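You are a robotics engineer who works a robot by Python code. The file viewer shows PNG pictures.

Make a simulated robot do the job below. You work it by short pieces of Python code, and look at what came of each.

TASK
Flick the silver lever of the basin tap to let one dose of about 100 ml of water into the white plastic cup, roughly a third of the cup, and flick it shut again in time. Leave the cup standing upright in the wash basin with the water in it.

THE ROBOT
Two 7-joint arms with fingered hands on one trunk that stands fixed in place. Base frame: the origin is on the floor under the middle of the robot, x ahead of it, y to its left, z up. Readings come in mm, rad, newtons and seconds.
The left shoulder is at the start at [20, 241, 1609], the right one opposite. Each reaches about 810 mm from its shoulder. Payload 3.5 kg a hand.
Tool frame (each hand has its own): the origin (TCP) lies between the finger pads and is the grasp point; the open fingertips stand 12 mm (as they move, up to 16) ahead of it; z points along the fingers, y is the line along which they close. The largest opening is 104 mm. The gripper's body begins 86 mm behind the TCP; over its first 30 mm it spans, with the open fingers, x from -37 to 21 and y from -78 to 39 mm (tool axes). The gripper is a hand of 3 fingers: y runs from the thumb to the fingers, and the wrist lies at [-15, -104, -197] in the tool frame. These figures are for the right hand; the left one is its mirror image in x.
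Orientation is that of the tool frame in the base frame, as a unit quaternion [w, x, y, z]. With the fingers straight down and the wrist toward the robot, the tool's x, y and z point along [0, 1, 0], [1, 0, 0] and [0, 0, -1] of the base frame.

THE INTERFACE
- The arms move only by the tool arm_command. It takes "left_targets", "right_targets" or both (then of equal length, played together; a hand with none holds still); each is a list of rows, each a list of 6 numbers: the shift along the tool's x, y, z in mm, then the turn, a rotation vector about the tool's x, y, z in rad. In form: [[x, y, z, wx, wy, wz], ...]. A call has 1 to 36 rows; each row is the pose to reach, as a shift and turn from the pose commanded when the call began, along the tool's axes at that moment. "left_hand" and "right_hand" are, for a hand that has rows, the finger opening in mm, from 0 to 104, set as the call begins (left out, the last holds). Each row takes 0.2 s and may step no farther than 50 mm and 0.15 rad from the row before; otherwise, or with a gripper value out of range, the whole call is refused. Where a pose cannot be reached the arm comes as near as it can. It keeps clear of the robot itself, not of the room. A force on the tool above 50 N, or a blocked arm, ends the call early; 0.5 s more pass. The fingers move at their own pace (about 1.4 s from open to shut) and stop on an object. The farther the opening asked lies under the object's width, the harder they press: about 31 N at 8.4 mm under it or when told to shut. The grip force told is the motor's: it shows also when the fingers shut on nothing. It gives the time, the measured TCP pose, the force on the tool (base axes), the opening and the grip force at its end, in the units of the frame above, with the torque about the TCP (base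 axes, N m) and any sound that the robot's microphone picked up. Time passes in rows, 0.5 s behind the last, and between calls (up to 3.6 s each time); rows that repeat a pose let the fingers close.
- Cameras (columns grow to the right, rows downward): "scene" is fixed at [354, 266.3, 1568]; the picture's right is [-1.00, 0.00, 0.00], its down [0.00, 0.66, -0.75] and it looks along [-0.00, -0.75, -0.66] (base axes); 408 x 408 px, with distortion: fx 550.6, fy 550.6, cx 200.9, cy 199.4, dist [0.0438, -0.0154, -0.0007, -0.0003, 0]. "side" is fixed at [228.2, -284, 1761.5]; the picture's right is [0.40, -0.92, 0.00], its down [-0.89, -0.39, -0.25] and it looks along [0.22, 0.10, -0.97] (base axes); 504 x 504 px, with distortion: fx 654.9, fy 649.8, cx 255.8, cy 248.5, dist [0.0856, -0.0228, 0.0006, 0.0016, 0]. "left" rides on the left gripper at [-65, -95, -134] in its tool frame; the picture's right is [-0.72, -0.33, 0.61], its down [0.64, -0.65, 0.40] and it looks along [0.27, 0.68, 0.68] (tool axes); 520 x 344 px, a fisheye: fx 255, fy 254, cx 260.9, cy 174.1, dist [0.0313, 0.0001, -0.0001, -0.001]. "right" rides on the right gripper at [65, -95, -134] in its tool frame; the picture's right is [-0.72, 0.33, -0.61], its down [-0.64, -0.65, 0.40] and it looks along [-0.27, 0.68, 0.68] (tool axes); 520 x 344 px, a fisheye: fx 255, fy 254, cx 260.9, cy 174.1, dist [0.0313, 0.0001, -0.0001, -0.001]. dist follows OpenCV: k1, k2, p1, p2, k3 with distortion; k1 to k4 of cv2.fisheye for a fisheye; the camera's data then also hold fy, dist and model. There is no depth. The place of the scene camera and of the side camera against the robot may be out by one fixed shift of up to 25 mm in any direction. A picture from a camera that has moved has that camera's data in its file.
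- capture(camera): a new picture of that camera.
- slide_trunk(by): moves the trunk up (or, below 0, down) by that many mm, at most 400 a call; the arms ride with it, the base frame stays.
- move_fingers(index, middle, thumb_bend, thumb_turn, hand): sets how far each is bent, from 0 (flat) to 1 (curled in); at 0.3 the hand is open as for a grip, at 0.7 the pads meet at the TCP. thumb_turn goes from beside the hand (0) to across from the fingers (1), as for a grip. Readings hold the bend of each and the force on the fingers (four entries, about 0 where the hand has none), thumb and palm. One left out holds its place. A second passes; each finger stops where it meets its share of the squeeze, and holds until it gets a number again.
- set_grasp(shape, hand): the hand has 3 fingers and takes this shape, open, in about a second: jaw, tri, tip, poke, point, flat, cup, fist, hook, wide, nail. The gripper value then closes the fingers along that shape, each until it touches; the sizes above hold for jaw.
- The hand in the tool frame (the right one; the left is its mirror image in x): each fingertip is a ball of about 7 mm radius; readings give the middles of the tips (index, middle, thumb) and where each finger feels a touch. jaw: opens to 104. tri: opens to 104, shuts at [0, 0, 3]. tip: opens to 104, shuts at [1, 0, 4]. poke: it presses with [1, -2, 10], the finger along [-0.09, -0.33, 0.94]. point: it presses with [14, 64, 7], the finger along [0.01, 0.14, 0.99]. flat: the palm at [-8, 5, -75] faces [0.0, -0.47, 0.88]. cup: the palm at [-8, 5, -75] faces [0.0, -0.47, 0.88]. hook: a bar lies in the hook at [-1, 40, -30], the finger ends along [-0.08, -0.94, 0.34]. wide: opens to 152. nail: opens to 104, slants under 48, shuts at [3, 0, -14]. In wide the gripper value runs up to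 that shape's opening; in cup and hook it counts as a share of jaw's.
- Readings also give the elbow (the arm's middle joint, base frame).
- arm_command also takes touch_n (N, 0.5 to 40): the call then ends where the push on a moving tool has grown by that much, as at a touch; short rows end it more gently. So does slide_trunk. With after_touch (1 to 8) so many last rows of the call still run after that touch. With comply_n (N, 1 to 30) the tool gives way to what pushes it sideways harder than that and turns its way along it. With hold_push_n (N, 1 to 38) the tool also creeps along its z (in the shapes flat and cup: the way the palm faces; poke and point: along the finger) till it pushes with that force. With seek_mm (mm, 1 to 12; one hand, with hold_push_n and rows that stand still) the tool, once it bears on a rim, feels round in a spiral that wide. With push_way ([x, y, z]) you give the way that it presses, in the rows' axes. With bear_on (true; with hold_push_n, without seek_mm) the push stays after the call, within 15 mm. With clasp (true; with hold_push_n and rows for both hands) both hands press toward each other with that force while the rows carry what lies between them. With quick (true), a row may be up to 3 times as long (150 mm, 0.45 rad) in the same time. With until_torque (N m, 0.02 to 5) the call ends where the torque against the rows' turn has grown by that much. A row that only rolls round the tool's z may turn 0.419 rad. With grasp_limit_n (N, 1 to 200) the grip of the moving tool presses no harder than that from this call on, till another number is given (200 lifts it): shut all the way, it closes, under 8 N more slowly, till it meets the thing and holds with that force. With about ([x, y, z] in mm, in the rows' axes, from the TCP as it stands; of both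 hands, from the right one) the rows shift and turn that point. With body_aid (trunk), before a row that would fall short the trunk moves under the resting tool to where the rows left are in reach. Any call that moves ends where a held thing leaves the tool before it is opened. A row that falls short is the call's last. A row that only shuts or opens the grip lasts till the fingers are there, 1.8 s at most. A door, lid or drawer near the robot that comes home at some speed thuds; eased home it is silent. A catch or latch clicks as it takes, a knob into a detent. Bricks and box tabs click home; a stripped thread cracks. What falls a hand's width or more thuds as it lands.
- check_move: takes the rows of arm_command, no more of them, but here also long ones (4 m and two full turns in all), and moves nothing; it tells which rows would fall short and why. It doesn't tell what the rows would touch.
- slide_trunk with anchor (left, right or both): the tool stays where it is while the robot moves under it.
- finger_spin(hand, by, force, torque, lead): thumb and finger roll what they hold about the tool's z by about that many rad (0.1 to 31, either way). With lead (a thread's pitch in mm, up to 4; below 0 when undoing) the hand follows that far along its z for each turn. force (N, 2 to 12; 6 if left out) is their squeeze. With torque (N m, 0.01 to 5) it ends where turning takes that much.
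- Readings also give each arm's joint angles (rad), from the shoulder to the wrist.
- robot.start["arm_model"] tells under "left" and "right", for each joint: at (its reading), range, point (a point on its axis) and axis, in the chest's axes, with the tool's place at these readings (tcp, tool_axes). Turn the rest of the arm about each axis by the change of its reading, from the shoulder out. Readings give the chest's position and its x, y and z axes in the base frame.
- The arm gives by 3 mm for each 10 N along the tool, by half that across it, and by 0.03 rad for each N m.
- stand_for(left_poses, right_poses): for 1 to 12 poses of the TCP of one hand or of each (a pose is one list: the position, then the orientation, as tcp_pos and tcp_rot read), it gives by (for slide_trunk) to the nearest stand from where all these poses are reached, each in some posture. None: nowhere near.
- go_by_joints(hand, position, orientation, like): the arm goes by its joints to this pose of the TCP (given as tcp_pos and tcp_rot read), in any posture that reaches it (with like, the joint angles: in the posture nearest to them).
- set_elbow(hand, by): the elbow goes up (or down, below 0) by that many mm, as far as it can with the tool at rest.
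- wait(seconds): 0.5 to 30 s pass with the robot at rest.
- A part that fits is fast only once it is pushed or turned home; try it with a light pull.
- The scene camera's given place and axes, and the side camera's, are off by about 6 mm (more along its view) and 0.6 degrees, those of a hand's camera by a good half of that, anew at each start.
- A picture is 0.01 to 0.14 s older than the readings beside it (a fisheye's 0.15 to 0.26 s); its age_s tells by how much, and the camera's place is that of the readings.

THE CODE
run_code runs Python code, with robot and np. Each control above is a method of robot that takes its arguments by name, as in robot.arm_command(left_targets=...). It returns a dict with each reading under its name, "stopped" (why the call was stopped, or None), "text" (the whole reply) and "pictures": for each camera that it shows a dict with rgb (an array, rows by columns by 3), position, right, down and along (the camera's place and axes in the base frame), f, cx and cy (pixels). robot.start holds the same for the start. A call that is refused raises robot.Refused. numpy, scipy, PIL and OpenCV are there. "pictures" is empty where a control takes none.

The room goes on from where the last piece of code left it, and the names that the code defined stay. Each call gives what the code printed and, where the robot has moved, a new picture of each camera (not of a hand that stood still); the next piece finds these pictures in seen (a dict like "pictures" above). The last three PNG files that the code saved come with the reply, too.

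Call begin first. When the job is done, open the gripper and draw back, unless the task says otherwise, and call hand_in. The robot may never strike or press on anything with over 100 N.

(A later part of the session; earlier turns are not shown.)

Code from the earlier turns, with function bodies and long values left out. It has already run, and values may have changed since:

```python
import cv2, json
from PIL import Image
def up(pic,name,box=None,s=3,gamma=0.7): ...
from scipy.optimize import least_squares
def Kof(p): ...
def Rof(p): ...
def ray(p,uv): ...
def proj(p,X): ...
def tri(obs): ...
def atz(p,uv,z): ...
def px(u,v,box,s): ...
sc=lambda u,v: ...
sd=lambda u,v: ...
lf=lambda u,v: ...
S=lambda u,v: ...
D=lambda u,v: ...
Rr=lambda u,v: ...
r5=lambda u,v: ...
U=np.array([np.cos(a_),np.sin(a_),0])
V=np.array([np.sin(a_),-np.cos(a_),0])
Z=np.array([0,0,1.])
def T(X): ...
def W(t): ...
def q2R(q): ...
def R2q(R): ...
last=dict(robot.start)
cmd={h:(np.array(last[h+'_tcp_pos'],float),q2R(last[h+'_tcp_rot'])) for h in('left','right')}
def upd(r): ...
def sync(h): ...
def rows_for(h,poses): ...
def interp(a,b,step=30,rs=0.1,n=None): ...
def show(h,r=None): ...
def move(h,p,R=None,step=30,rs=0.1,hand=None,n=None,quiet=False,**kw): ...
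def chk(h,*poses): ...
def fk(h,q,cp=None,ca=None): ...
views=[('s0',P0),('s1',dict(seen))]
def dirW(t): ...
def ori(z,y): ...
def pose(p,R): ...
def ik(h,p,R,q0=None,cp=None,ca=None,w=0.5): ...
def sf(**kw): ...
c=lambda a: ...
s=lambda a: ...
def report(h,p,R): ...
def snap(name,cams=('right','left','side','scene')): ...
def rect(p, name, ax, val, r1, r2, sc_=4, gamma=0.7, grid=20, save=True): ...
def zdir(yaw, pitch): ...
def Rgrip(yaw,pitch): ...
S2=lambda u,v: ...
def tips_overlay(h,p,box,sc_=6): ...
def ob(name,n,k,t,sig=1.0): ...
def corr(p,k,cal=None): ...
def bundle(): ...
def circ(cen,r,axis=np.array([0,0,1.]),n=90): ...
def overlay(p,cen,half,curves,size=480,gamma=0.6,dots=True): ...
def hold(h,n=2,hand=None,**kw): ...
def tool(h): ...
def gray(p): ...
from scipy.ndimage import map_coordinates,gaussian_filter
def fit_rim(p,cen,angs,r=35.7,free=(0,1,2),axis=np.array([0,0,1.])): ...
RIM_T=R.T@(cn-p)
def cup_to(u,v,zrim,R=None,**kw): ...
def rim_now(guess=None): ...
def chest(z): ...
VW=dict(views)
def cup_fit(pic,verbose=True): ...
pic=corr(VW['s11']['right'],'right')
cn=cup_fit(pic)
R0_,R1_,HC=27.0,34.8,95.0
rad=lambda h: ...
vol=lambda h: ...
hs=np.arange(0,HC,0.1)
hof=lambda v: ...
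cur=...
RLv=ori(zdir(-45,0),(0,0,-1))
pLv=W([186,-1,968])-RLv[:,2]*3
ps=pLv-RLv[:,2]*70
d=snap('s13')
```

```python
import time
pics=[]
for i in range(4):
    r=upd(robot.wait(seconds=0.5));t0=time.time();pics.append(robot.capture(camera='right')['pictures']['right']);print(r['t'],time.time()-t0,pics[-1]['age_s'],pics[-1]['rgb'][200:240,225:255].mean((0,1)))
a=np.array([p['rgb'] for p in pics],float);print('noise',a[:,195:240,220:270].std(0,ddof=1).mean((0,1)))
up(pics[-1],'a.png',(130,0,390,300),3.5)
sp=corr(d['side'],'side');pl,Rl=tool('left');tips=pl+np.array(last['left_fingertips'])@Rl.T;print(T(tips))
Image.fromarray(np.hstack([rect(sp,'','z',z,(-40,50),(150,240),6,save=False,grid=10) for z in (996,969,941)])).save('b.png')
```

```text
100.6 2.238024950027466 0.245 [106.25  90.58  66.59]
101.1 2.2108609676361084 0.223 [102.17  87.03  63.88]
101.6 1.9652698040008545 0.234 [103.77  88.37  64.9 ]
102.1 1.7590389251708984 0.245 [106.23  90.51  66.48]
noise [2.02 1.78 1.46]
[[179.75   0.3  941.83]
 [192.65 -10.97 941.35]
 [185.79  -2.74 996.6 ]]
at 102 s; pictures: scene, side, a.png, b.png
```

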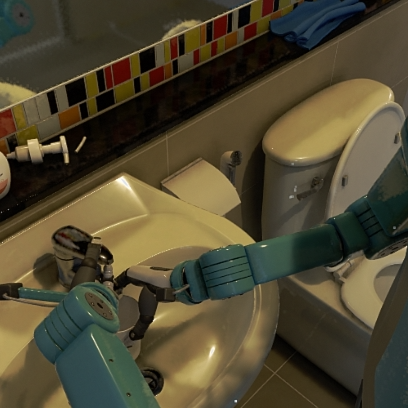

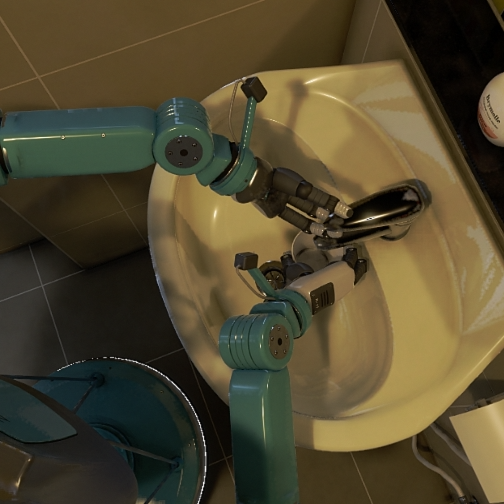

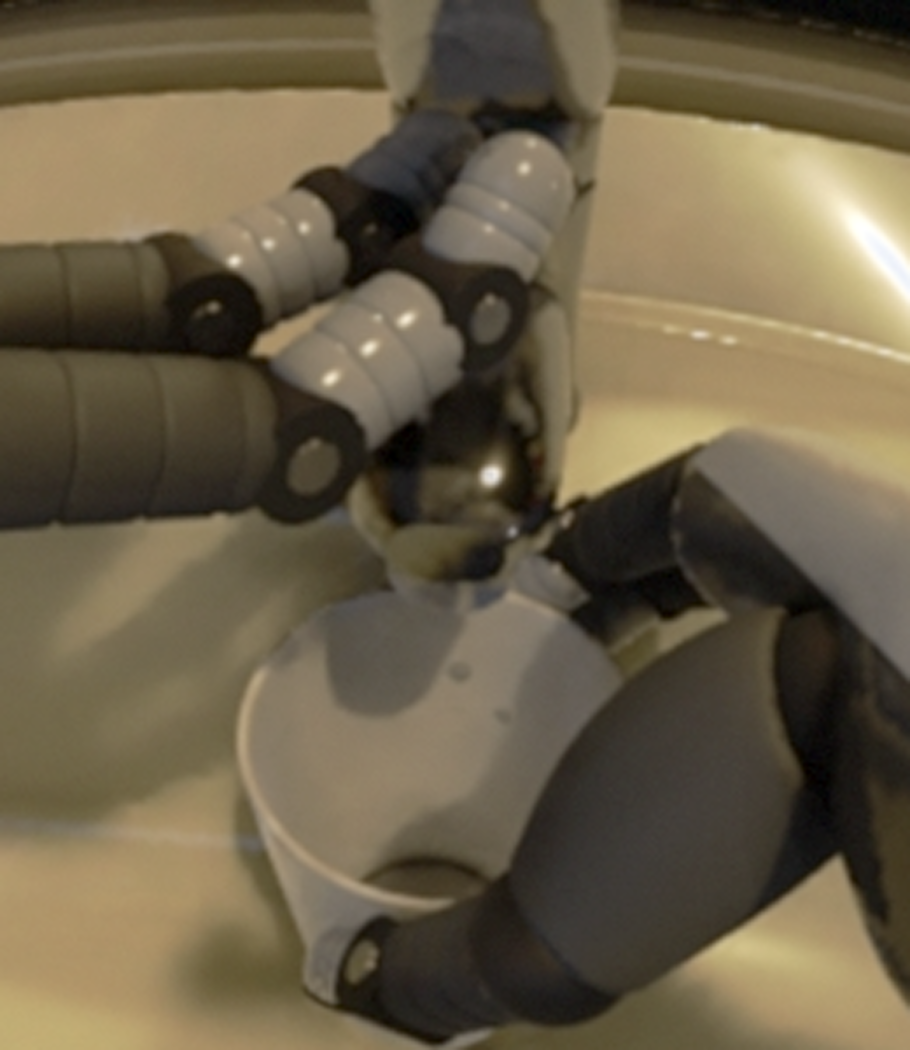

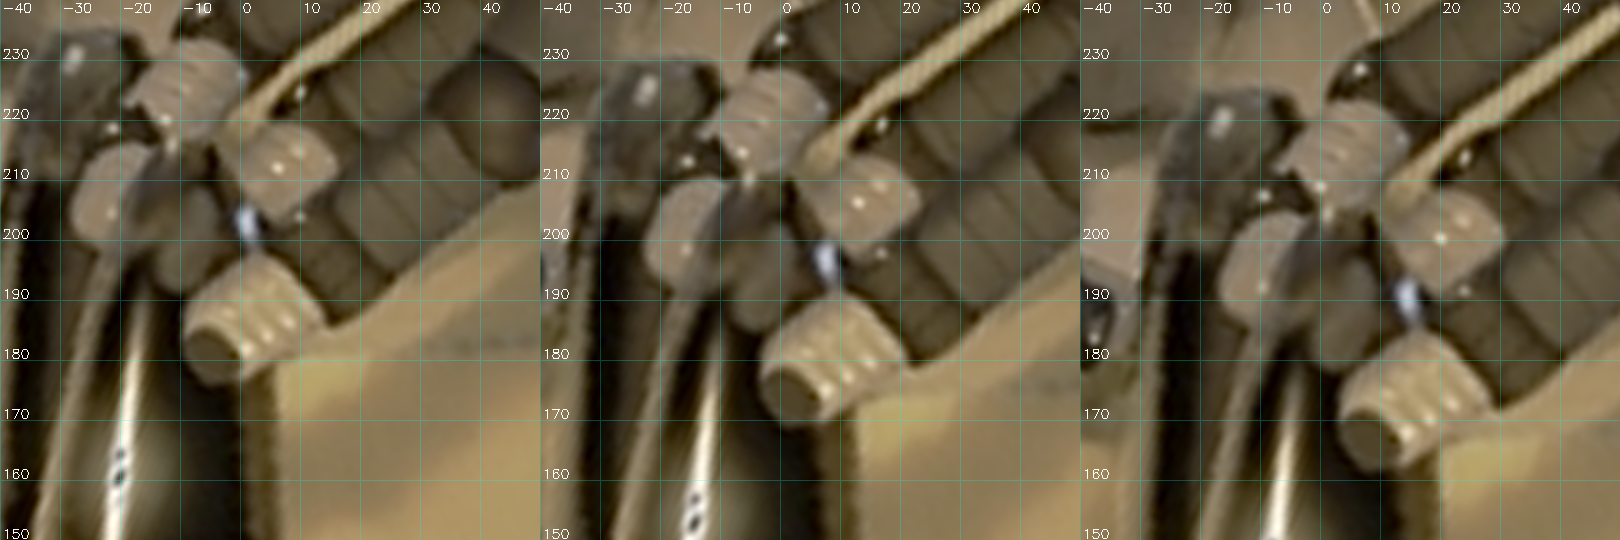

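```python
for g in (26,20,16):
    r=hold('left',4,g,grasp_limit_n=12);print(g,r['t'],r['left_finger_gap'],r['left_finger forces'],r['left_mean force'],r.get('left_touch'),r['left_fingertips'],[k for k in r if 'sound' in k or 'hear' in k])
    if max(r['left_finger forces'])>0.6:break
print(r.keys(),r['pictures'].keys())
```

```text
26 103.9 25.3 [0.0, 0.0, 0.0, 0.0, 0.0, 0.0] [-0.05, -0.03, 0.06] None [[-5.5, 20.0, 3.2], [11.1, 19.4, 4.6], [0.2, -21.2, 4.1]] []
20 105.3 20.4 [0.0, 0.0, 0.0, 0.0, 0.0, 0.0] [0.06, -0.01, 0.11] None [[-5.5, 16.1, 4.0], [10.8, 16.4, 4.2], [-0.1, -18.9, 2.6]] []
16 106.8 16.0 [1.9, 0.1, 0.0, 0.0, 2.1, 0.0] [0.06, 0.1, 0.61] [[-7.2, 10.9, 6.1], None, [1.2, -7.9, 3.7]] [[-6.2, 16.2, 3.6], [11.3, 13.4, 2.2], [0.1, -14.6, 3.8]] []
dict_keys(['stopped', 'text', 't', 'left_tcp_pos', 'left_tcp_rot', 'left_ft_force', 'left_mean force', 'left_torque', 'left_finger_gap', 'left_grip_force', 'left_shape', 'left_bend', 'left_finger forces', 'left_fingertips', 'left_touch', 'left_joint angles', 'left_elbow', 'right_tcp_pos', 'right_tcp_rot', 'right_ft_force', 'right_mean force', 'right_torque', 'right_finger_gap', 'right_grip_force', 'right_shape', 'right_bend', 'right_finger forces', 'right_fingertips', 'right_touch', 'right_joint angles', 'right_elbow', "left joints allow a turn about the tool's z of", 'trunk travel left (down, up)', 'chest position', 'chest axes', 'pictures']) dict_keys([])
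at 107 s; pictures: scene, left, side
```

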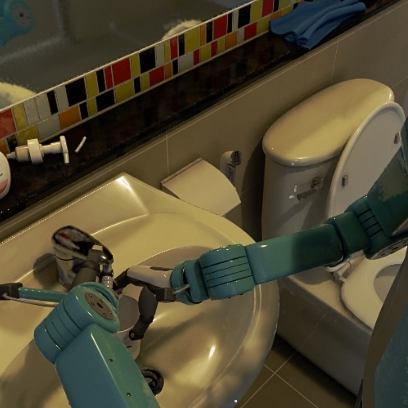

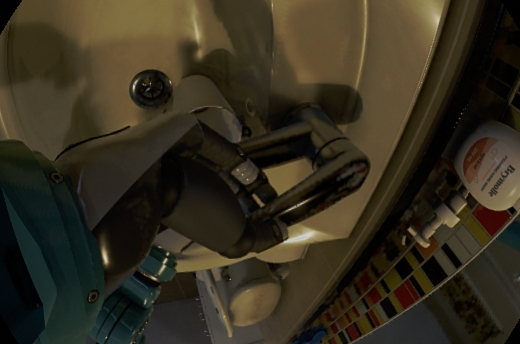

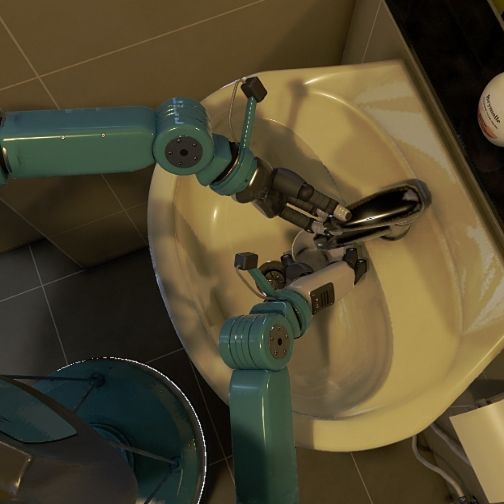

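```python
VW=dict(views)
def ring_pts(p,cen,r,angs,sign=1,w=4):
    g=gaussian_filter(gray(p),0.5)
    if sign>0:g=g-gaussian_filter(g,2.0)
    pts=[]
    for a in np.radians(angs):
        e=np.cos(a)*U+np.sin(a)*V;rr=np.arange(-w,w+.01,0.1)
        uv=proj(p,cen+np.outer(r+rr,e));val=sign*map_coordinates(g,[uv[:,1],uv[:,0]],order=3);pts.append(uv[np.argmax(val)])
    return np.array(pts)
def circfit(p,pts,z):
    dd=ray(p,pts);X=T(p['position']+dd*((z-p['position'][2])/dd[:,2])[:,None])
    so=least_squares(lambda x:np.hypot(X[:,0]-x[0],X[:,1]-x[1])-x[2],[X[:,0].mean(),X[:,1].mean(),30],loss='soft_l1',f_scale=.3);return so.x,np.std(so.fun),X
for n in ('s0','s1','s4'):
    p=corr(VW[n]['side'],'side')
    a=circfit(p,ring_pts(p,W([263,-48,825]),35.7,np.arange(0,360,8)),825)
    b=circfit(p,ring_pts(p,W([263,-48,730]),26.5,np.arange(50,290,8),-1),730)
    print(n,'rim',a[:2],'bottom',b[:2])
for n,angs in (('s7',np.arange(170,215,4)),('s6',np.arange(90,200,6)),('s8',np.arange(155,215,4))):
    p=corr(VW[n]['right'],'right');cn_,e=fit_rim(p,W([264,-49,825]),np.arange(0,150,5) if n!='s7' else np.arange(-30,215,5),free=(0,1))
    pts=ring_pts(p,cn_-Z*96,26.5,angs,-1)
    for dep in (92,95,98):
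        X=circfit(p,pts,825-dep)[2];print(n,T(cn_),dep,np.median(np.hypot(*(X[:,:2]-T(cn_)[:2]).T)).round(2))
```

```text
s0 rim (array([262.32, -47.97,  36.1 ]), np.float64(0.9131839533711531)) bottom (array([262.75, -47.48,  25.19]), np.float64(2.0126555514265885))
s1 rim (array([262.52, -47.86,  36.04]), np.float64(0.6488423116842214)) bottom (array([262.83, -47.53,  25.31]), np.float64(2.005601073947565))
s4 rim (array([262.6 , -47.87,  36.11]), np.float64(0.61201592119612)) bottom (array([260.79, -45.6 ,  24.87]), np.float64(2.2694628664158603))
s7 [264.34 -49.24 825.  ] 92 23.5
s7 [264.34 -49.24 825.  ] 95 24.86
s7 [264.34 -49.24 825.  ] 98 26.25
s6 [262.78 -47.77 825.  ] 92 23.98
s6 [262.78 -47.77 825.  ] 95 25.14
s6 [262.78 -47.77 825.  ] 98 26.18
s8 [264.8 -48.8 825. ] 92 23.02
s8 [264.8 -48.8 825. ] 95 24.64
s8 [264.8 -48.8 825. ] 98 26.3
at 107 s; pictures: none, as the robot has not moved
```

```python
r=move('left',cmd['left'][0]-[0,0,1.0],n=1,quiet=True)
r=hold('left',5,9,grasp_limit_n=12);print(r['t'],T(r['left_tcp_pos']),r['left_finger_gap'],r['left_grip_force'],r['left_finger forces'],r['left_mean force'],r.get('left_touch'),r['left_fingertips'])
def capR(): return robot.capture(camera='right')['pictures']['right']
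refs=[]
for i in range(4):
    upd(robot.wait(seconds=0.5));refs.append(capR())
ref=dict(corr(refs[-1],'right'));ref['rgb']=np.mean([p['rgb'].astype(np.float32) for p in refs],0)
p_,R_=tool('right')
cn,e=fit_rim(ref,p_+R_@RIM_T,np.r_[np.arange(-8,135,3),np.arange(212,226,3)],r=35.8);print('rim',T(cn),e)
pts=ring_pts(ref,cn-Z*95.5,25.2,np.arange(150,215,4),-1,w=5);X=circfit(ref,pts,cn[2]-95.5)[2]
so=least_squares(lambda x:np.hypot(X[:,0]-x[0],X[:,1]-x[1])-25.2,T(cn)[:2]);print('bottom',so.x,np.std(so.fun))
cb=W([*so.x,cn[2]-95.5])
cur=[(circ(cn,35.8,n=50),(255,0,0)),(circ(cb,25.2,n=50),(0,255,0))]
Image.fromarray(overlay(ref,cn,55,cur,size=900)).save('a.png')
up(refs[-1],'b.png',(130,0,390,300),3)
```

```text
108.6 [188.73   0.26 966.9 ] 13.6 12.5 [6.9, 0.5, 0.0, 0.0, 10.9, 0.1] [0.37, 0.67, 3.04] [[-6.3, 8.7, 5.3], [9.1, 5.1, 3.3], [-0.4, -8.8, 3.2]] [[-5.6, 14.0, 3.9], [10.8, 11.6, 2.0], [-0.9, -13.8, 3.0]]
rim [209.01  -4.78 849.86] 0.2830724001533514
bottom [209.4   -1.76] 0.11966798025996714
at 111 s; pictures: scene, left, side, a.png, b.png
```

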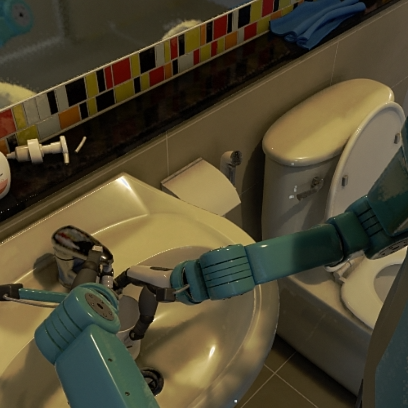

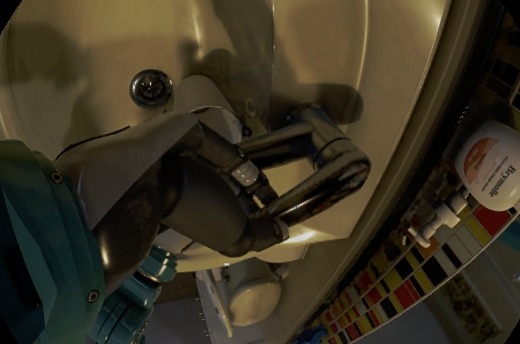

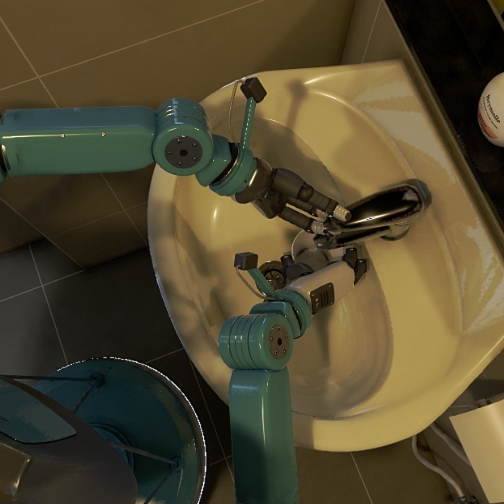

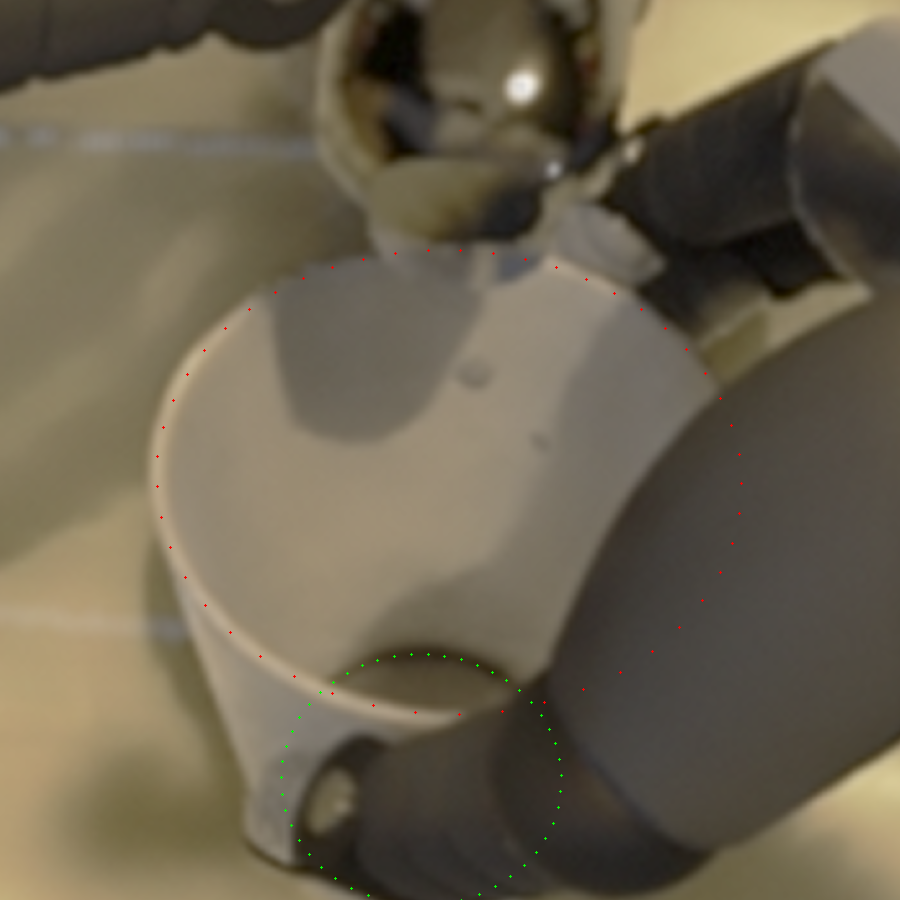

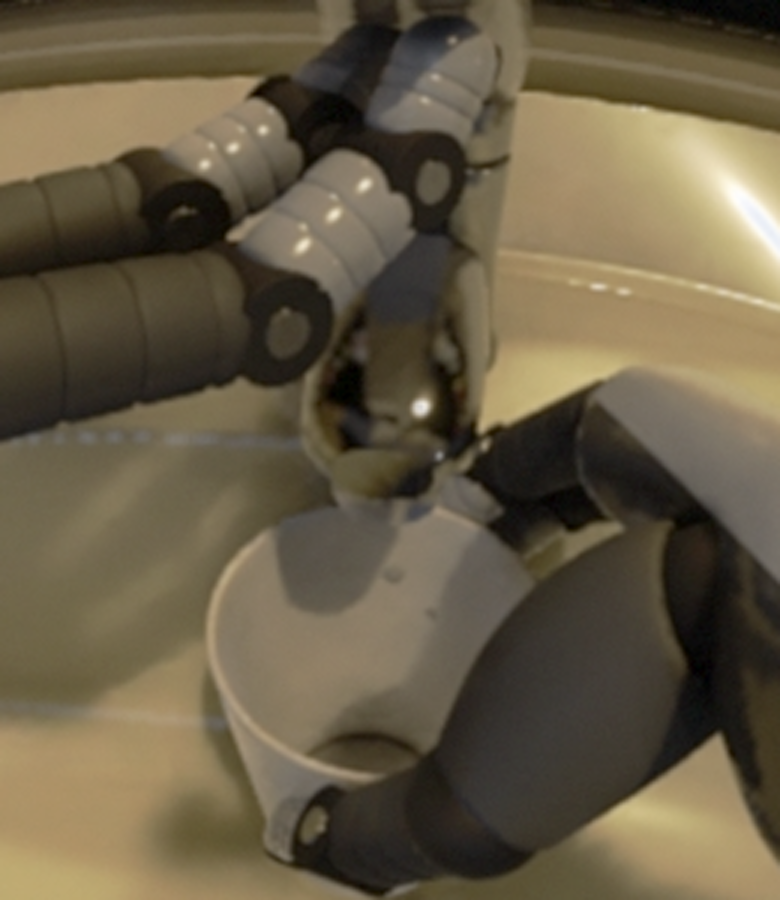

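```python
r=upd(robot.wait(seconds=30));W0=r['right_mean force'][2];print('empty',r['right_mean force'],r['left_mean force'])
R0_,R1_,HC=27.0,35.0,95.5
hs=np.arange(0,HC,0.1)
HG=np.arange(0,75,0.5);AG=np.radians(np.arange(85,240,2.))
PW=(cb[None,None]+(cn-cb)[None,None]*HG[:,None,None]/HC+rad(HG)[:,None,None]*(np.cos(AG)[None,:,None]*U+np.sin(AG)[None,:,None]*V))
UVW=proj(ref,PW.reshape(-1,3)).reshape(len(HG),len(AG),2).astype(np.float32)
m=np.zeros((344,520),np.uint8);cv2.fillPoly(m,[np.round(proj(ref,circ(cn,33.0))).astype(np.int32)],1)
th=((gray(ref)<62)&(np.arange(520)[None]>274)).astype(np.uint8);th=cv2.dilate(th,np.ones((5,5),np.uint8));m[th>0]=0
IN=m.copy()
SL=proj(ref,np.array([W([199,-4,z]) for z in np.arange(750,880,1.)]));print(SL[[0,60,-1]])
sm=np.zeros_like(m)
for a in SL:cv2.circle(sm,(int(round(a[0])),int(round(a[1]))),9,1,-1)
m[sm>0]=0
MW=cv2.remap(m,UVW[...,0],UVW[...,1],cv2.INTER_NEAREST)>0
print('samples per level',MW.sum(1)[::10])
GM=np.zeros((344,520),bool);GM[180:200,280:298]=True;GM[205:235,310:350]=True;GM[160:230,380:420]=True;GM[230:300,120:190]=True
def ratio(p):
    a=p['rgb'].astype(np.float32);g=a[GM].sum(0)/ref['rgb'][GM].sum(0)
    return (a/g+3)/(ref['rgb']+3)-1
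cols=np.round(np.interp(np.arange(178,205),SL[::-1,1],SL[::-1,0])).astype(int)
def stream(rt):
    prof=np.array([rt[178+i,c_-14:c_+15] for i,c_ in enumerate(cols)])
    pm=prof.mean(0);base=np.r_[pm[:4],pm[-4:]].mean(0)
    return float(np.abs(pm[7:22]-base).max()),float(np.sqrt((cv2.blur(prof,(2,2))[:,10:19]**2).mean()))
def level(rt):
    w=cv2.remap(rt,UVW[...,0],UVW[...,1],cv2.INTER_LINEAR)
    w=np.where(MW[...,None],w,np.nan)
    import warnings
    with warnings.catch_warnings():
        warnings.simplefilter('ignore');med=np.nanmedian(w,1)
    ok=MW.sum(1)>=5;med[~ok]=0
    med-=np.median(med[HG>62],0)
    D_=np.linalg.norm(med,axis=1)
    tau=max(0.016,0.4*np.percentile(D_[ok],97)*0.75)
    sc_=np.clip(D_/tau-1,-1,1)*ok;cs=np.cumsum(sc_);k=int(np.argmax(cs))
    h=HG[k]+0.25 if cs[k]>1.5 else 0.
    return h,D_,w
for i in range(3):
    upd(robot.wait(seconds=0.5));p=capR();rt=ratio(p);h,D_,w=level(rt);print(stream(rt),h,D_.max().round(3),D_.mean().round(4))
for v_ in (20,60,100):
  for tint in ([.97,.98,1.0],[.8,.85,.95]):
    h=hof(v_);mm=np.zeros_like(m);cv2.fillPoly(mm,[np.round(proj(ref,circ(cb+(cn-cb)*h/HC,rad(h)))*16).astype(np.int32)],1,shift=4);mm&=IN
    q=dict(p);q['rgb']=cv2.GaussianBlur(np.where(mm[...,None]>0,np.array(tint),1).astype(np.float32),(0,0),0.8)*p['rgb'];print(v_,tint,round(vol(level(ratio(q))[0]),1))
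vis=ref['rgb'].copy();vis[m>0,2]+=50;vis[GM,1]+=40;up({'rgb':np.clip(vis,0,255)},'a.png',(110,130,430,310),3)
```

```text
empty [-0.03, 0.0, -0.47] [0.21, 0.91, 3.14]
[[253.63 260.97]
 [254.8  227.31]
 [257.24 160.69]]
samples per level [21 26 29 31 32 37 37 40 41 43 48 51 51 51 51]
(0.025196723639965057, 0.01724966987967491) 3.75 0.206 0.0144
(0.022883236408233643, 0.016476335003972054) 4.25 0.229 0.0154
(0.010695832781493664, 0.015210089273750782) 28.25 0.081 0.0183
20 [0.97, 0.98, 1.0] 71.9
20 [0.8, 0.85, 0.95] 21.8
60 [0.97, 0.98, 1.0] 49.4
60 [0.8, 0.85, 0.95] 63.8
100 [0.97, 0.98, 1.0] 99.8
100 [0.8, 0.85, 0.95] 104.2
at 142 s; pictures: scene, left, side, a.png
```

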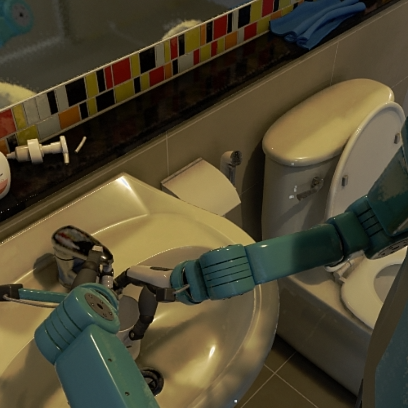

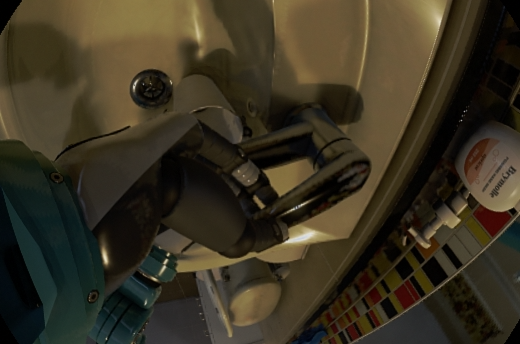

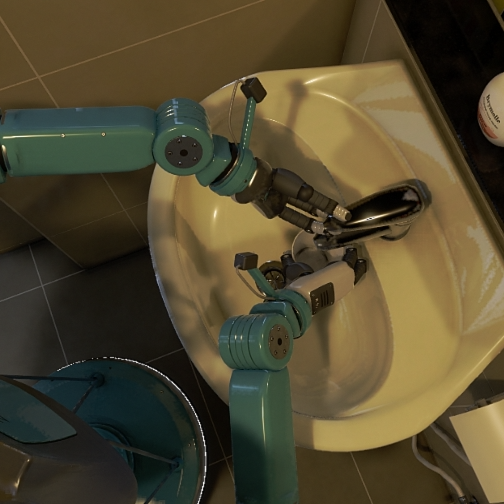

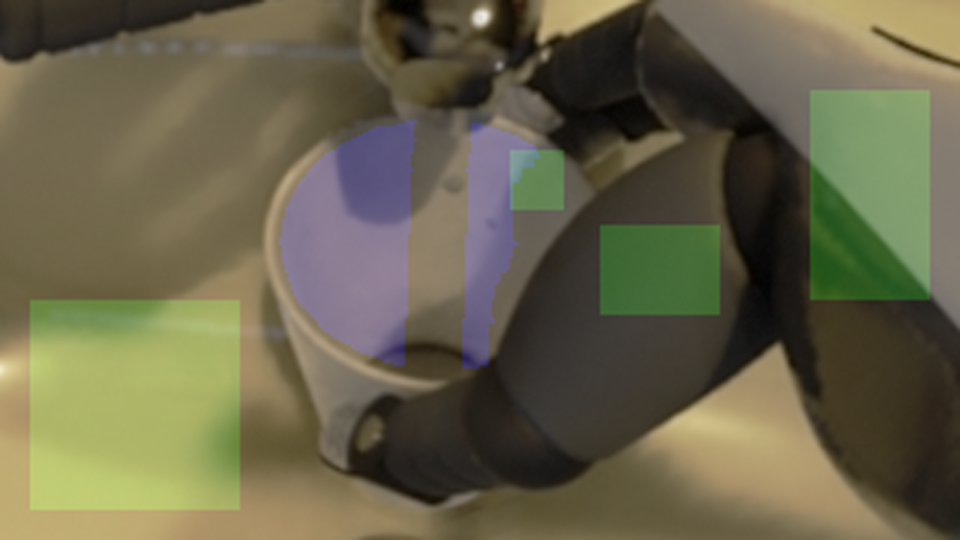

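```python
def rtimg(rt,k=5,g=6): 
    return cv2.resize(np.clip(128+g*128*rt[150:275,190:315],0,255).astype(np.uint8),None,fx=k,fy=k,interpolation=cv2.INTER_NEAREST)
ims=[rtimg(ratio(refs[0]),3),rtimg(ratio(refs[3]),3)]
for i in range(4):
    r=upd(robot.wait(seconds=0.5));p=capR();ims.append(rtimg(ratio(p),3));print(r['right_finger_gap'],r['right_fingertips'],r['right_finger forces'],r['right_tcp_pos'],r['left_tcp_pos'],r['left_finger_gap'])
Image.fromarray(np.vstack([np.hstack(ims[:3]),np.hstack(ims[3:])])).save('a.png')
```

```text
63.1 [[6.0, 38.1, 2.8], [-10.6, 37.8, 4.6], [-0.8, -39.3, 3.2]] [3.5, 2.8, 0.0, 0.1, 6.0, 0.0] [476.0, -267.4, 827.4] [493.8, -279.0, 966.4] 13.5
63.1 [[6.0, 38.1, 2.8], [-10.6, 37.8, 4.6], [-0.8, -39.3, 3.2]] [3.5, 2.8, 0.0, 0.0, 6.0, 0.0] [476.0, -267.4, 827.4] [493.8, -279.0, 966.4] 13.5
63.1 [[6.0, 38.1, 2.8], [-10.6, 37.8, 4.6], [-0.8, -39.3, 3.2]] [3.5, 2.8, 0.0, 0.0, 6.0, 0.0] [476.0, -267.4, 827.4] [493.8, -279.0, 966.4] 13.5
63.1 [[6.0, 38.1, 2.8], [-10.6, 37.8, 4.6], [-0.8, -39.3, 3.2]] [3.5, 2.8, 0.0, 0.0, 5.9, 0.0] [476.0, -267.4, 827.4] [493.8, -279.0, 966.4] 13.5
at 144 s; pictures: scene, side, a.png
```

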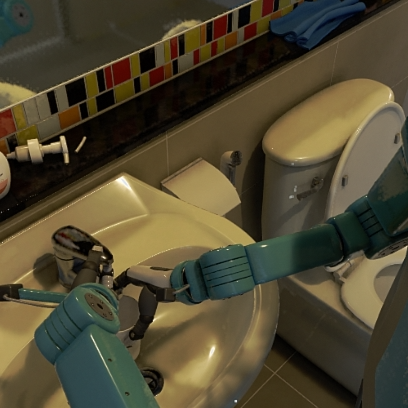

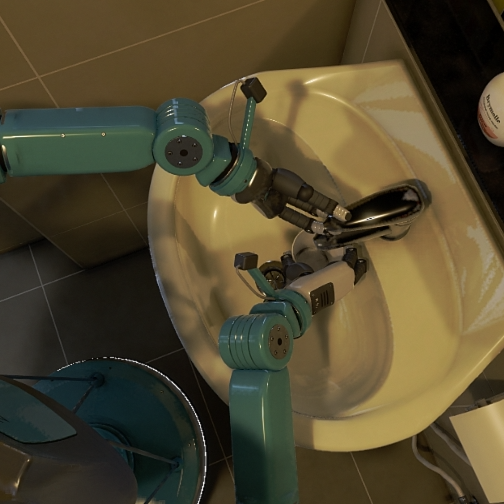

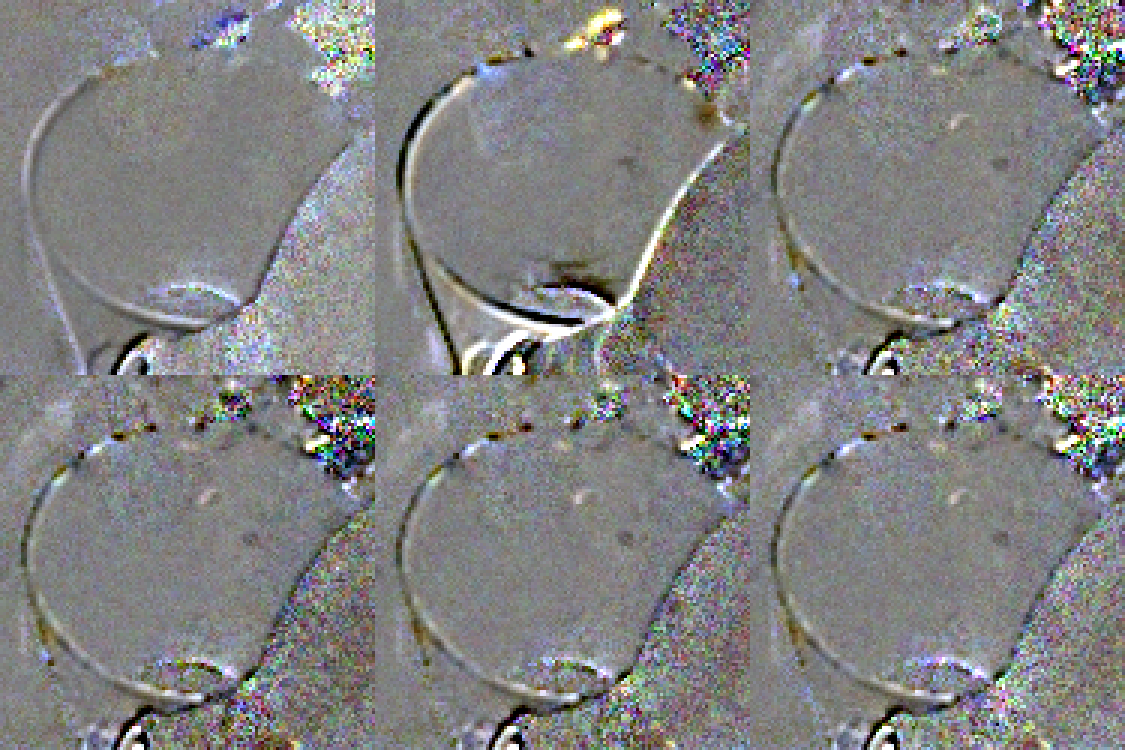

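```python
import warnings;warnings.simplefilter('ignore')
def level(rt,tmin=0.03):
    w=cv2.remap(rt,UVW[...,0],UVW[...,1],cv2.INTER_LINEAR);w=np.where(MW[...,None],w,np.nan)
    med=np.nanmedian(w,1);med-=np.median(med[HG>62],0);D_=np.linalg.norm(med,axis=1)
    tau=max(tmin,0.4*np.percentile(D_[HG>5],92))
    cs=np.cumsum(np.clip(D_/tau-1,-1,1));k=int(np.argmax(cs))
    return (HG[k]+0.25 if cs[k]>1.5 else 0.),D_,w
PL0,RL0=cmd['left'][0].copy(),cmd['left'][1].copy();DIRN=-0.42*U+0.91*Z
S_=[0.];LOG=[];KNOWN=set(last.keys())
def lever(*ss):
    ps=[(PL0+DIRN*x,RL0) for x in ss]
    r=upd(robot.arm_command(left_targets=rows_for('left',ps)))
    if r['stopped']:print('STOP',r['stopped']);sync('left')
    else: cmd['left']=ps[-1]
    S_[0]=ss[-1];return r
def observe(r,tag=''):
    p=capR();rt=ratio(p);st=stream(rt);h,D_,w=level(rt)
    f=r.get('right_mean force');e=dict(t=r['t'],tp=r['t']+0.05-p['age_s'],s=S_[0],p=p,st=st,h=h,V=float(vol(h)),w=-((f or r['right_ft_force'])[2]-W0)*102,mean=f is not None)
    LOG.append(e);ex={k:r[k] for k in r if k not in KNOWN and k!='pictures'}
    print(tag,'t',r['t'],'s',S_[0],'z',r['left_tcp_pos'][2],'Fl',r['left_ft_force'],'ff',r['left_finger forces'][0:2]+r['left_finger forces'][4:5],'stream %.3f %.3f'%st,'V %.0f'%e['V'],'w %.0f'%e['w'],ex or '')
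    return e
def shut(nhold=0):
    r=lever(*([S_[0]]*nhold+[-2.5,-2.5]));observe(r,'shut');return r
def estimate(t0,now):
    E=[e for e in LOG if e['t']>t0 and e['mean']];tau=np.array([e['t']-0.25-t0 for e in E]);w=np.array([e['w'] for e in E])
    qw=(w*tau).sum()/(tau**2).sum();sq=20/np.sqrt((tau**2).sum())
    Ev=[e for e in LOG if e['tp']>t0][-5:];tv=np.array([e['tp'] for e in Ev]);vv=np.array([e['V'] for e in Ev])
    qv,b=np.polyfit(np.r_[t0,tv]-now,np.r_[0,vv],1,w=np.r_[0.4,np.ones(len(tv))])
    Vw=qw*(now-t0)
    if abs(b-Vw)<2.5*sq*(now-t0)+8 and qv>0: return b,qv,Vw,'vis'
    return Vw,qw,b,'weight'
state='closed'
try:
    for i in range(1,15):
        r=lever(float(i));e=observe(r,'lift')
        if np.linalg.norm(r['left_ft_force'])>25 or r['stopped']: print('too hard');shut();break
        if e['st'][0]>0.05 or e['st'][1]>0.035: state='open';break
    else: print('no stream seen');shut()
    if state=='open':
        T0=e['tp']-0.25
        for k in range(60):
            r=upd(robot.wait(seconds=0.5));e=observe(r,'flow');Vn,q,alt,src=estimate(T0,r['t']);print('   est %.0f q %.1f alt %.0f'%(Vn,q,alt),src)
            left_t=(100-Vn)/max(q,0.1)-0.6
            if left_t<0.7: shut(max(0,int(round(left_t/0.2))));state='done';break
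            if k==2 and Vn+q*4<65 and np.mean([x['w'] for x in LOG[-3:]])<28: state='slow';break
except Exception as ex:
    shut();state='error';raise
print(state)
E=LOG[-4:]
Image.fromarray(np.vstack([np.hstack([cv2.resize((255*(x['p']['rgb'][150:275,190:315]/255.)**0.7).astype(np.uint8),None,fx=3,fy=3,interpolation=cv2.INTER_CUBIC) for x in E]),np.hstack([rtimg(ratio(x['p']),3,3) for x in E])])).save('a.png')
```

```text
lift t 144.8 s 1.0 z 966.5 Fl [-1.8, 2.2, 0.8] ff [9.2, 0.7, 10.8] stream 0.012 0.017 V 0 w 13 
lift t 145.2 s 2.0 z 966.7 Fl [-0.8, 2.8, 0.3] ff [9.5, 0.8, 10.0] stream 0.015 0.015 V 0 w -7 
lift t 145.7 s 3.0 z 967.8 Fl [-2.8, 3.3, -0.3] ff [10.4, 1.2, 9.7] stream 0.012 0.014 V 0 w -17 
lift t 146.1 s 4.0 z 968.1 Fl [-3.0, 4.0, 0.0] ff [10.6, 1.4, 9.5] stream 0.020 0.016 V 6 w -28 
lift t 146.5 s 5.0 z 968.5 Fl [-2.0, 3.9, -0.6] ff [10.8, 1.3, 9.4] stream 0.017 0.014 V 8 w 13 
lift t 146.9 s 6.0 z 969.6 Fl [-2.8, 4.2, -0.4] ff [11.1, 1.5, 9.2] stream 0.013 0.016 V 0 w 34 
lift t 147.5 s 7.0 z 970.4 Fl [-2.6, 4.0, -1.9] ff [11.6, 1.3, 9.4] stream 0.061 0.050 V 0 w -48 
flow t 148.2 s 7.0 z 970.5 Fl [-2.9, 4.9, -1.7] ff [11.5, 1.2, 9.4] stream 0.048 0.058 V 0 w 17 
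   est 22 q 19.4 alt 0 weight
flow t 149.0 s 7.0 z 970.6 Fl [-3.2, 3.4, -1.4] ff [11.5, 1.2, 9.5] stream 0.037 0.067 V 0 w 47 
   est 50 q 25.9 alt 0 weight
flow t 149.7 s 7.0 z 970.6 Fl [-2.2, 4.9, -2.0] ff [11.5, 1.2, 9.6] stream 0.081 0.053 V 0 w 28 
   est 45 q 17.1 alt 0 weight
flow t 150.4 s 7.0 z 970.7 Fl [-3.2, 3.9, -1.6] ff [11.5, 1.1, 9.6] stream 0.038 0.050 V 9 w 19 
   est 5 q 2.2 alt 39 vis
flow t 151.1 s 7.0 z 970.7 Fl [-2.5, 3.6, -1.0] ff [11.3, 1.1, 9.5] stream 0.059 0.062 V 9 w -23 
   est 9 q 3.3 alt 16 vis
flow t 151.9 s 7.0 z 970.8 Fl [-3.1, 3.3, -2.9] ff [11.3, 1.1, 9.6] stream 0.053 0.058 V 11 w 47 
   est 12 q 3.7 alt 31 vis
flow t 152.6 s 7.0 z 970.8 Fl [-2.4, 4.1, -1.2] ff [11.4, 1.0, 9.5] stream 0.071 0.053 V 21 w -7 
   est 18 q 4.9 alt 21 vis
flow t 153.3 s 7.0 z 970.8 Fl [-1.9, 3.5, -0.3] ff [11.3, 1.2, 9.5] stream 0.076 0.049 V 24 w 42 
   est 23 q 4.8 alt 30 vis
flow t 154.1 s 7.0 z 970.9 Fl [-2.5, 2.9, -1.8] ff [11.2, 1.1, 9.5] stream 0.038 0.060 V 23 w 3 
   est 25 q 4.5 alt 25 vis
flow t 154.8 s 7.0 z 970.9 Fl [-2.7, 3.9, -1.6] ff [11.2, 1.0, 9.6] stream 0.055 0.058 V 25 w -10 
   est 27 q 3.8 alt 18 vis
flow t 155.5 s 7.0 z 970.9 Fl [-2.6, 4.0, -0.7] ff [11.2, 0.9, 9.6] stream 0.041 0.059 V 25 w 3 
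   est 28 q 2.6 alt 16 vis
flow t 156.2 s 7.0 z 971.7 Fl [-2.0, 3.7, -1.9] ff [11.1, 1.0, 9.6] stream 0.046 0.063 V 28 w 16 
   est 29 q 2.6 alt 17 vis
flow t 156.9 s 7.0 z 971.7 Fl [-1.5, 3.6, -0.2] ff [11.1, 1.0, 9.6] stream 0.059 0.077 V 29 w 12 
   est 31 q 2.8 alt 17 vis
flow t 157.7 s 7.0 z 971.7 Fl [-2.8, 4.4, -1.0] ff [11.1, 1.0, 9.7] stream 0.078 0.071 V 32 w -33 
   est 33 q 2.9 alt 9 vis
flow t 158.4 s 7.0 z 971.8 Fl [-2.4, 3.3, -1.7] ff [11.0, 1.0, 9.7] stream 0.063 0.074 V 33 w 44 
   est 34 q 2.9 alt 15 vis
flow t 159.2 s 7.0 z 971.8 Fl [-3.5, 2.8, -1.4] ff [11.1, 1.0, 9.7] stream 0.049 0.071 V 33 w 34 
   est 35 q 2.7 alt 20 vis
flow t 159.9 s 7.0 z 971.8 Fl [-2.9, 3.5, -0.7] ff [11.0, 1.0, 9.7] stream 0.053 0.062 V 35 w 35 
   est 37 q 2.6 alt 23 vis
flow t 160.6 s 7.0 z 971.8 Fl [-2.2, 3.1, -0.2] ff [11.0, 1.0, 9.6] stream 0.050 0.067 V 35 w 37 
   est 38 q 2.5 alt 26 vis
flow t 161.3 s 7.0 z 971.9 Fl [-2.3, 3.4, -0.9] ff [10.9, 0.9, 9.7] stream 0.048 0.073 V 39 w 46 
   est 39 q 2.7 alt 30 vis
flow t 162.1 s 7.0 z 971.9 Fl [-2.8, 2.7, -0.3] ff [11.0, 0.9, 9.7] stream 0.045 0.064 V 42 w 55 
   est 42 q 2.8 alt 35 vis
flow t 162.8 s 7.0 z 971.9 Fl [-2.3, 3.0, -0.6] ff [11.0, 1.0, 9.9] stream 0.058 0.070 V 43 w 63 
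   est 43 q 2.8 alt 41 vis
flow t 163.5 s 7.0 z 971.9 Fl [-2.1, 2.7, -1.4] ff [10.9, 0.9, 9.6] stream 0.096 0.073 V 47 w 65 
   est 46 q 2.9 alt 45 vis
flow t 164.3 s 7.0 z 971.9 Fl [-1.9, 3.4, 0.2] ff [10.9, 0.9, 9.7] stream 0.130 0.095 V 49 w 51 
   est 49 q 2.9 alt 48 vis
flow t 165.0 s 7.0 z 971.9 Fl [-2.7, 3.9, -0.4] ff [10.9, 0.9, 9.8] stream 0.053 0.071 V 52 w 41 
   est 51 q 3.0 alt 49 vis
flow t 165.7 s 7.0 z 971.9 Fl [-1.7, 3.4, -0.5] ff [10.8, 0.9, 9.7] stream 0.066 0.069 V 55 w 68 
   est 54 q 3.0 alt 53 vis
flow t 166.4 s 7.0 z 971.9 Fl [-2.6, 3.0, -0.8] ff [10.8, 0.9, 9.7] stream 0.058 0.068 V 56 w 78 
   est 56 q 2.9 alt 58 vis
flow t 167.2 s 7.0 z 972.0 Fl [-3.0, 3.1, -0.8] ff [10.7, 0.9, 9.6] stream 0.059 0.077 V 60 w 45 
   est 59 q 3.0 alt 58 vis
flow t 167.9 s 7.0 z 972.0 Fl [-1.4, 3.7, -0.4] ff [10.8, 0.9, 9.8] stream 0.095 0.093 V 61 w 89 
   est 62 q 3.0 alt 63 vis
flow t 168.6 s 7.0 z 972.0 Fl [-2.9, 3.2, -0.2] ff [10.8, 0.9, 9.7] stream 0.091 0.102 V 65 w 81 
   est 64 q 3.0 alt 67 vis
flow t 169.4 s 7.0 z 972.0 Fl [-1.3, 3.3, -0.8] ff [10.7, 0.9, 9.8] stream 0.129 0.102 V 66 w 99 
   est 67 q 3.0 alt 72 vis
flow t 170.1 s 7.0 z 972.0 Fl [-1.9, 3.7, -0.5] ff [10.7, 0.9, 9.8] stream 0.073 0.091 V 71 w 55 
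   est 70 q 3.1 alt 73 vis
flow t 170.8 s 7.0 z 972.0 Fl [-2.4, 2.5, -0.7] ff [10.7, 1.0, 9.8] stream 0.110 0.093 V 72 w 57 
   est 72 q 3.1 alt 74 vis
flow t 171.6 s 7.0 z 972.0 Fl [-1.6, 2.6, -0.1] ff [10.7, 0.9, 9.8] stream 0.081 0.098 V 75 w 62 
   est 75 q 3.1 alt 75 vis
flow t 172.3 s 7.0 z 972.1 Fl [-2.2, 3.5, -1.4] ff [10.8, 0.8, 9.8] stream 0.051 0.074 V 79 w 106 
   est 78 q 3.1 alt 80 vis
flow t 173.0 s 7.0 z 972.1 Fl [-2.1, 2.4, -0.3] ff [10.7, 0.9, 9.8] stream 0.098 0.094 V 81 w 88 
   est 81 q 3.1 alt 82 vis
flow t 173.8 s 7.0 z 972.1 Fl [-2.0, 3.4, -1.3] ff [10.7, 1.0, 9.8] stream 0.071 0.085 V 84 w 58 
   est 84 q 3.2 alt 83 vis
flow t 174.5 s 7.0 z 972.1 Fl [-1.8, 2.8, 0.2] ff [10.7, 0.8, 9.9] stream 0.090 0.099 V 87 w 66 
   est 87 q 3.2 alt 84 vis
flow t 175.2 s 7.0 z 972.1 Fl [-2.7, 2.9, -1.8] ff [10.7, 0.8, 10.0] stream 0.102 0.091 V 90 w 131 
   est 90 q 3.2 alt 89 vis
flow t 175.9 s 7.0 z 972.1 Fl [-2.5, 2.9, -1.5] ff [10.7, 0.8, 9.9] stream 0.102 0.094 V 94 w 114 
   est 93 q 3.3 alt 93 vis
flow t 176.7 s 7.0 z 972.1 Fl [-1.7, 3.6, -0.5] ff [10.6, 0.9, 9.9] stream 0.126 0.097 V 96 w 114 
   est 96 q 3.3 alt 97 vis
flow t 177.4 s 7.0 z 972.1 Fl [-1.0, 3.1, -0.5] ff [10.6, 0.8, 10.0] stream 0.063 0.083 V 98 w 99 
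   est 98 q 3.3 alt 99 vis
shut t 178.1 s -2.5 z 966.7 Fl [1.8, 1.3, 4.7] ff [6.4, 0.2, 12.3] stream 0.018 0.018 V 98 w 85 
done
at 178 s; pictures: scene, left, side, a.png
```

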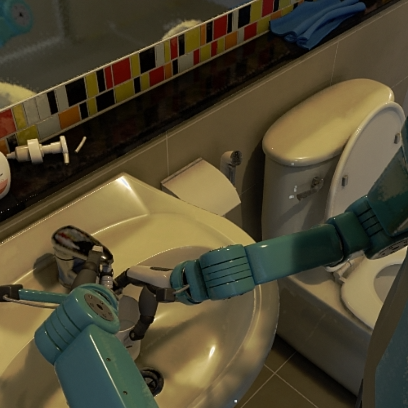

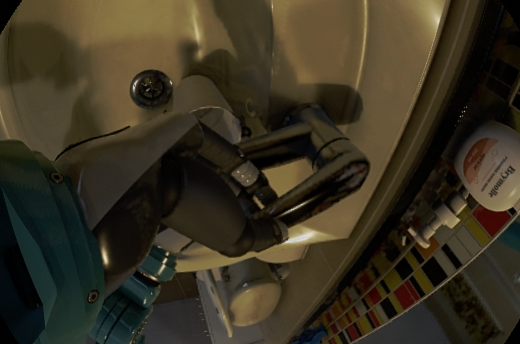

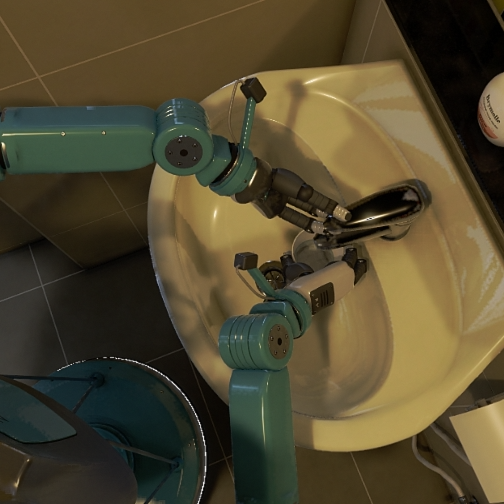

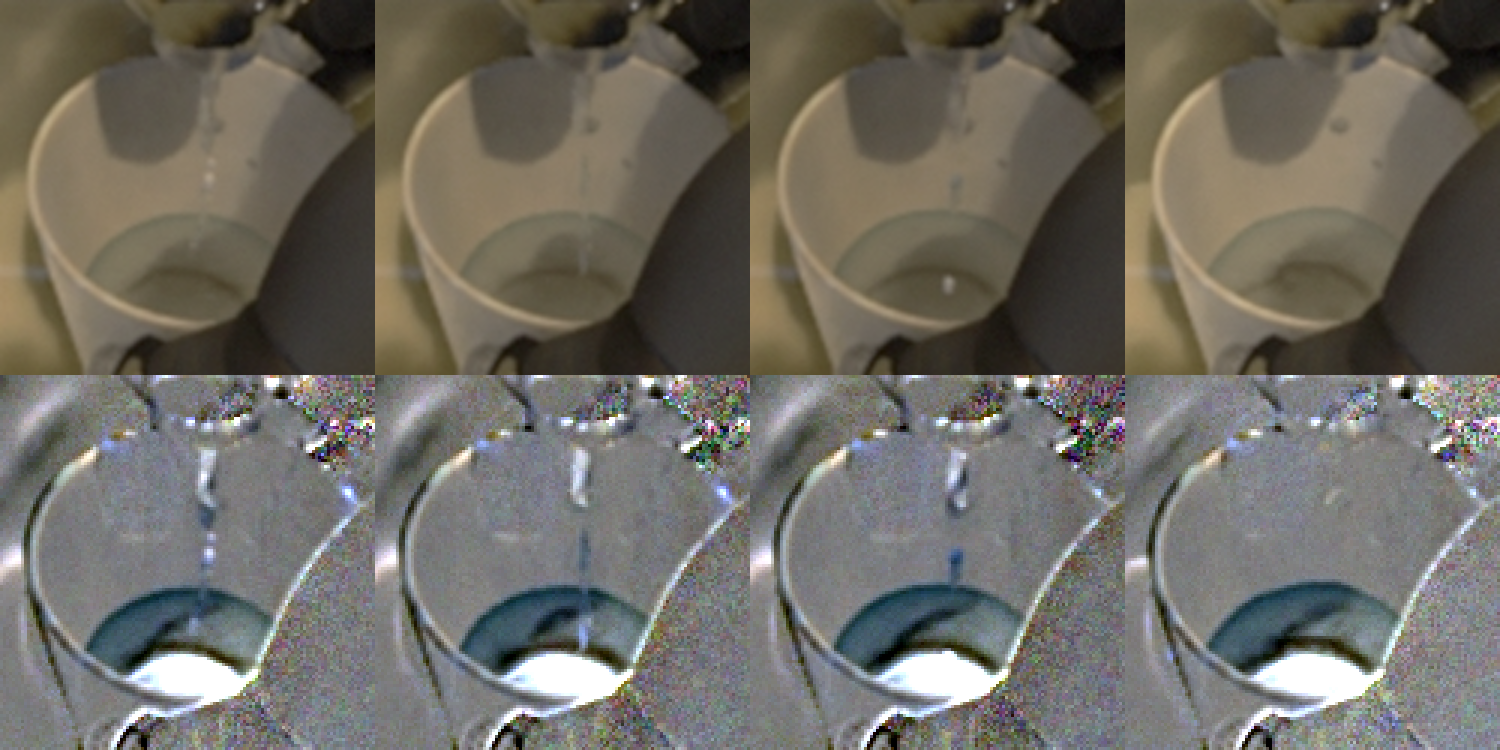

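```python
for i in range(2):
    r=upd(robot.wait(seconds=20));e=observe(r,'rest');print(r['left_mean force'],r['right_mean force'])
pic=corr(e['p'],'right');cur=[]
for v_,col in ((80,(0,255,255)),(100,(255,0,0)),(120,(255,0,255))):
    h=hof(v_);cur.append((circ(cb+(cn-cb)*h/HC,rad(h),n=40),col))
Image.fromarray(overlay(pic,cn,50,cur,size=800)).save('a.png')
```

```text
rest t 198.1 s -2.5 z 966.9 Fl [1.7, 2.0, 5.3] ff [5.7, 0.3, 11.2] stream 0.021 0.028 V 101 w 106 
[1.0, 1.11, 4.7] [0.03, 0.0, -1.51]
rest t 218.1 s -2.5 z 967.0 Fl [1.1, 1.0, 5.0] ff [5.1, 0.0, 11.0] stream 0.014 0.025 V 100 w 93 
[0.88, 1.43, 5.15] [-0.01, 0.03, -1.38]
at 218 s; pictures: scene, left, side, a.png
```

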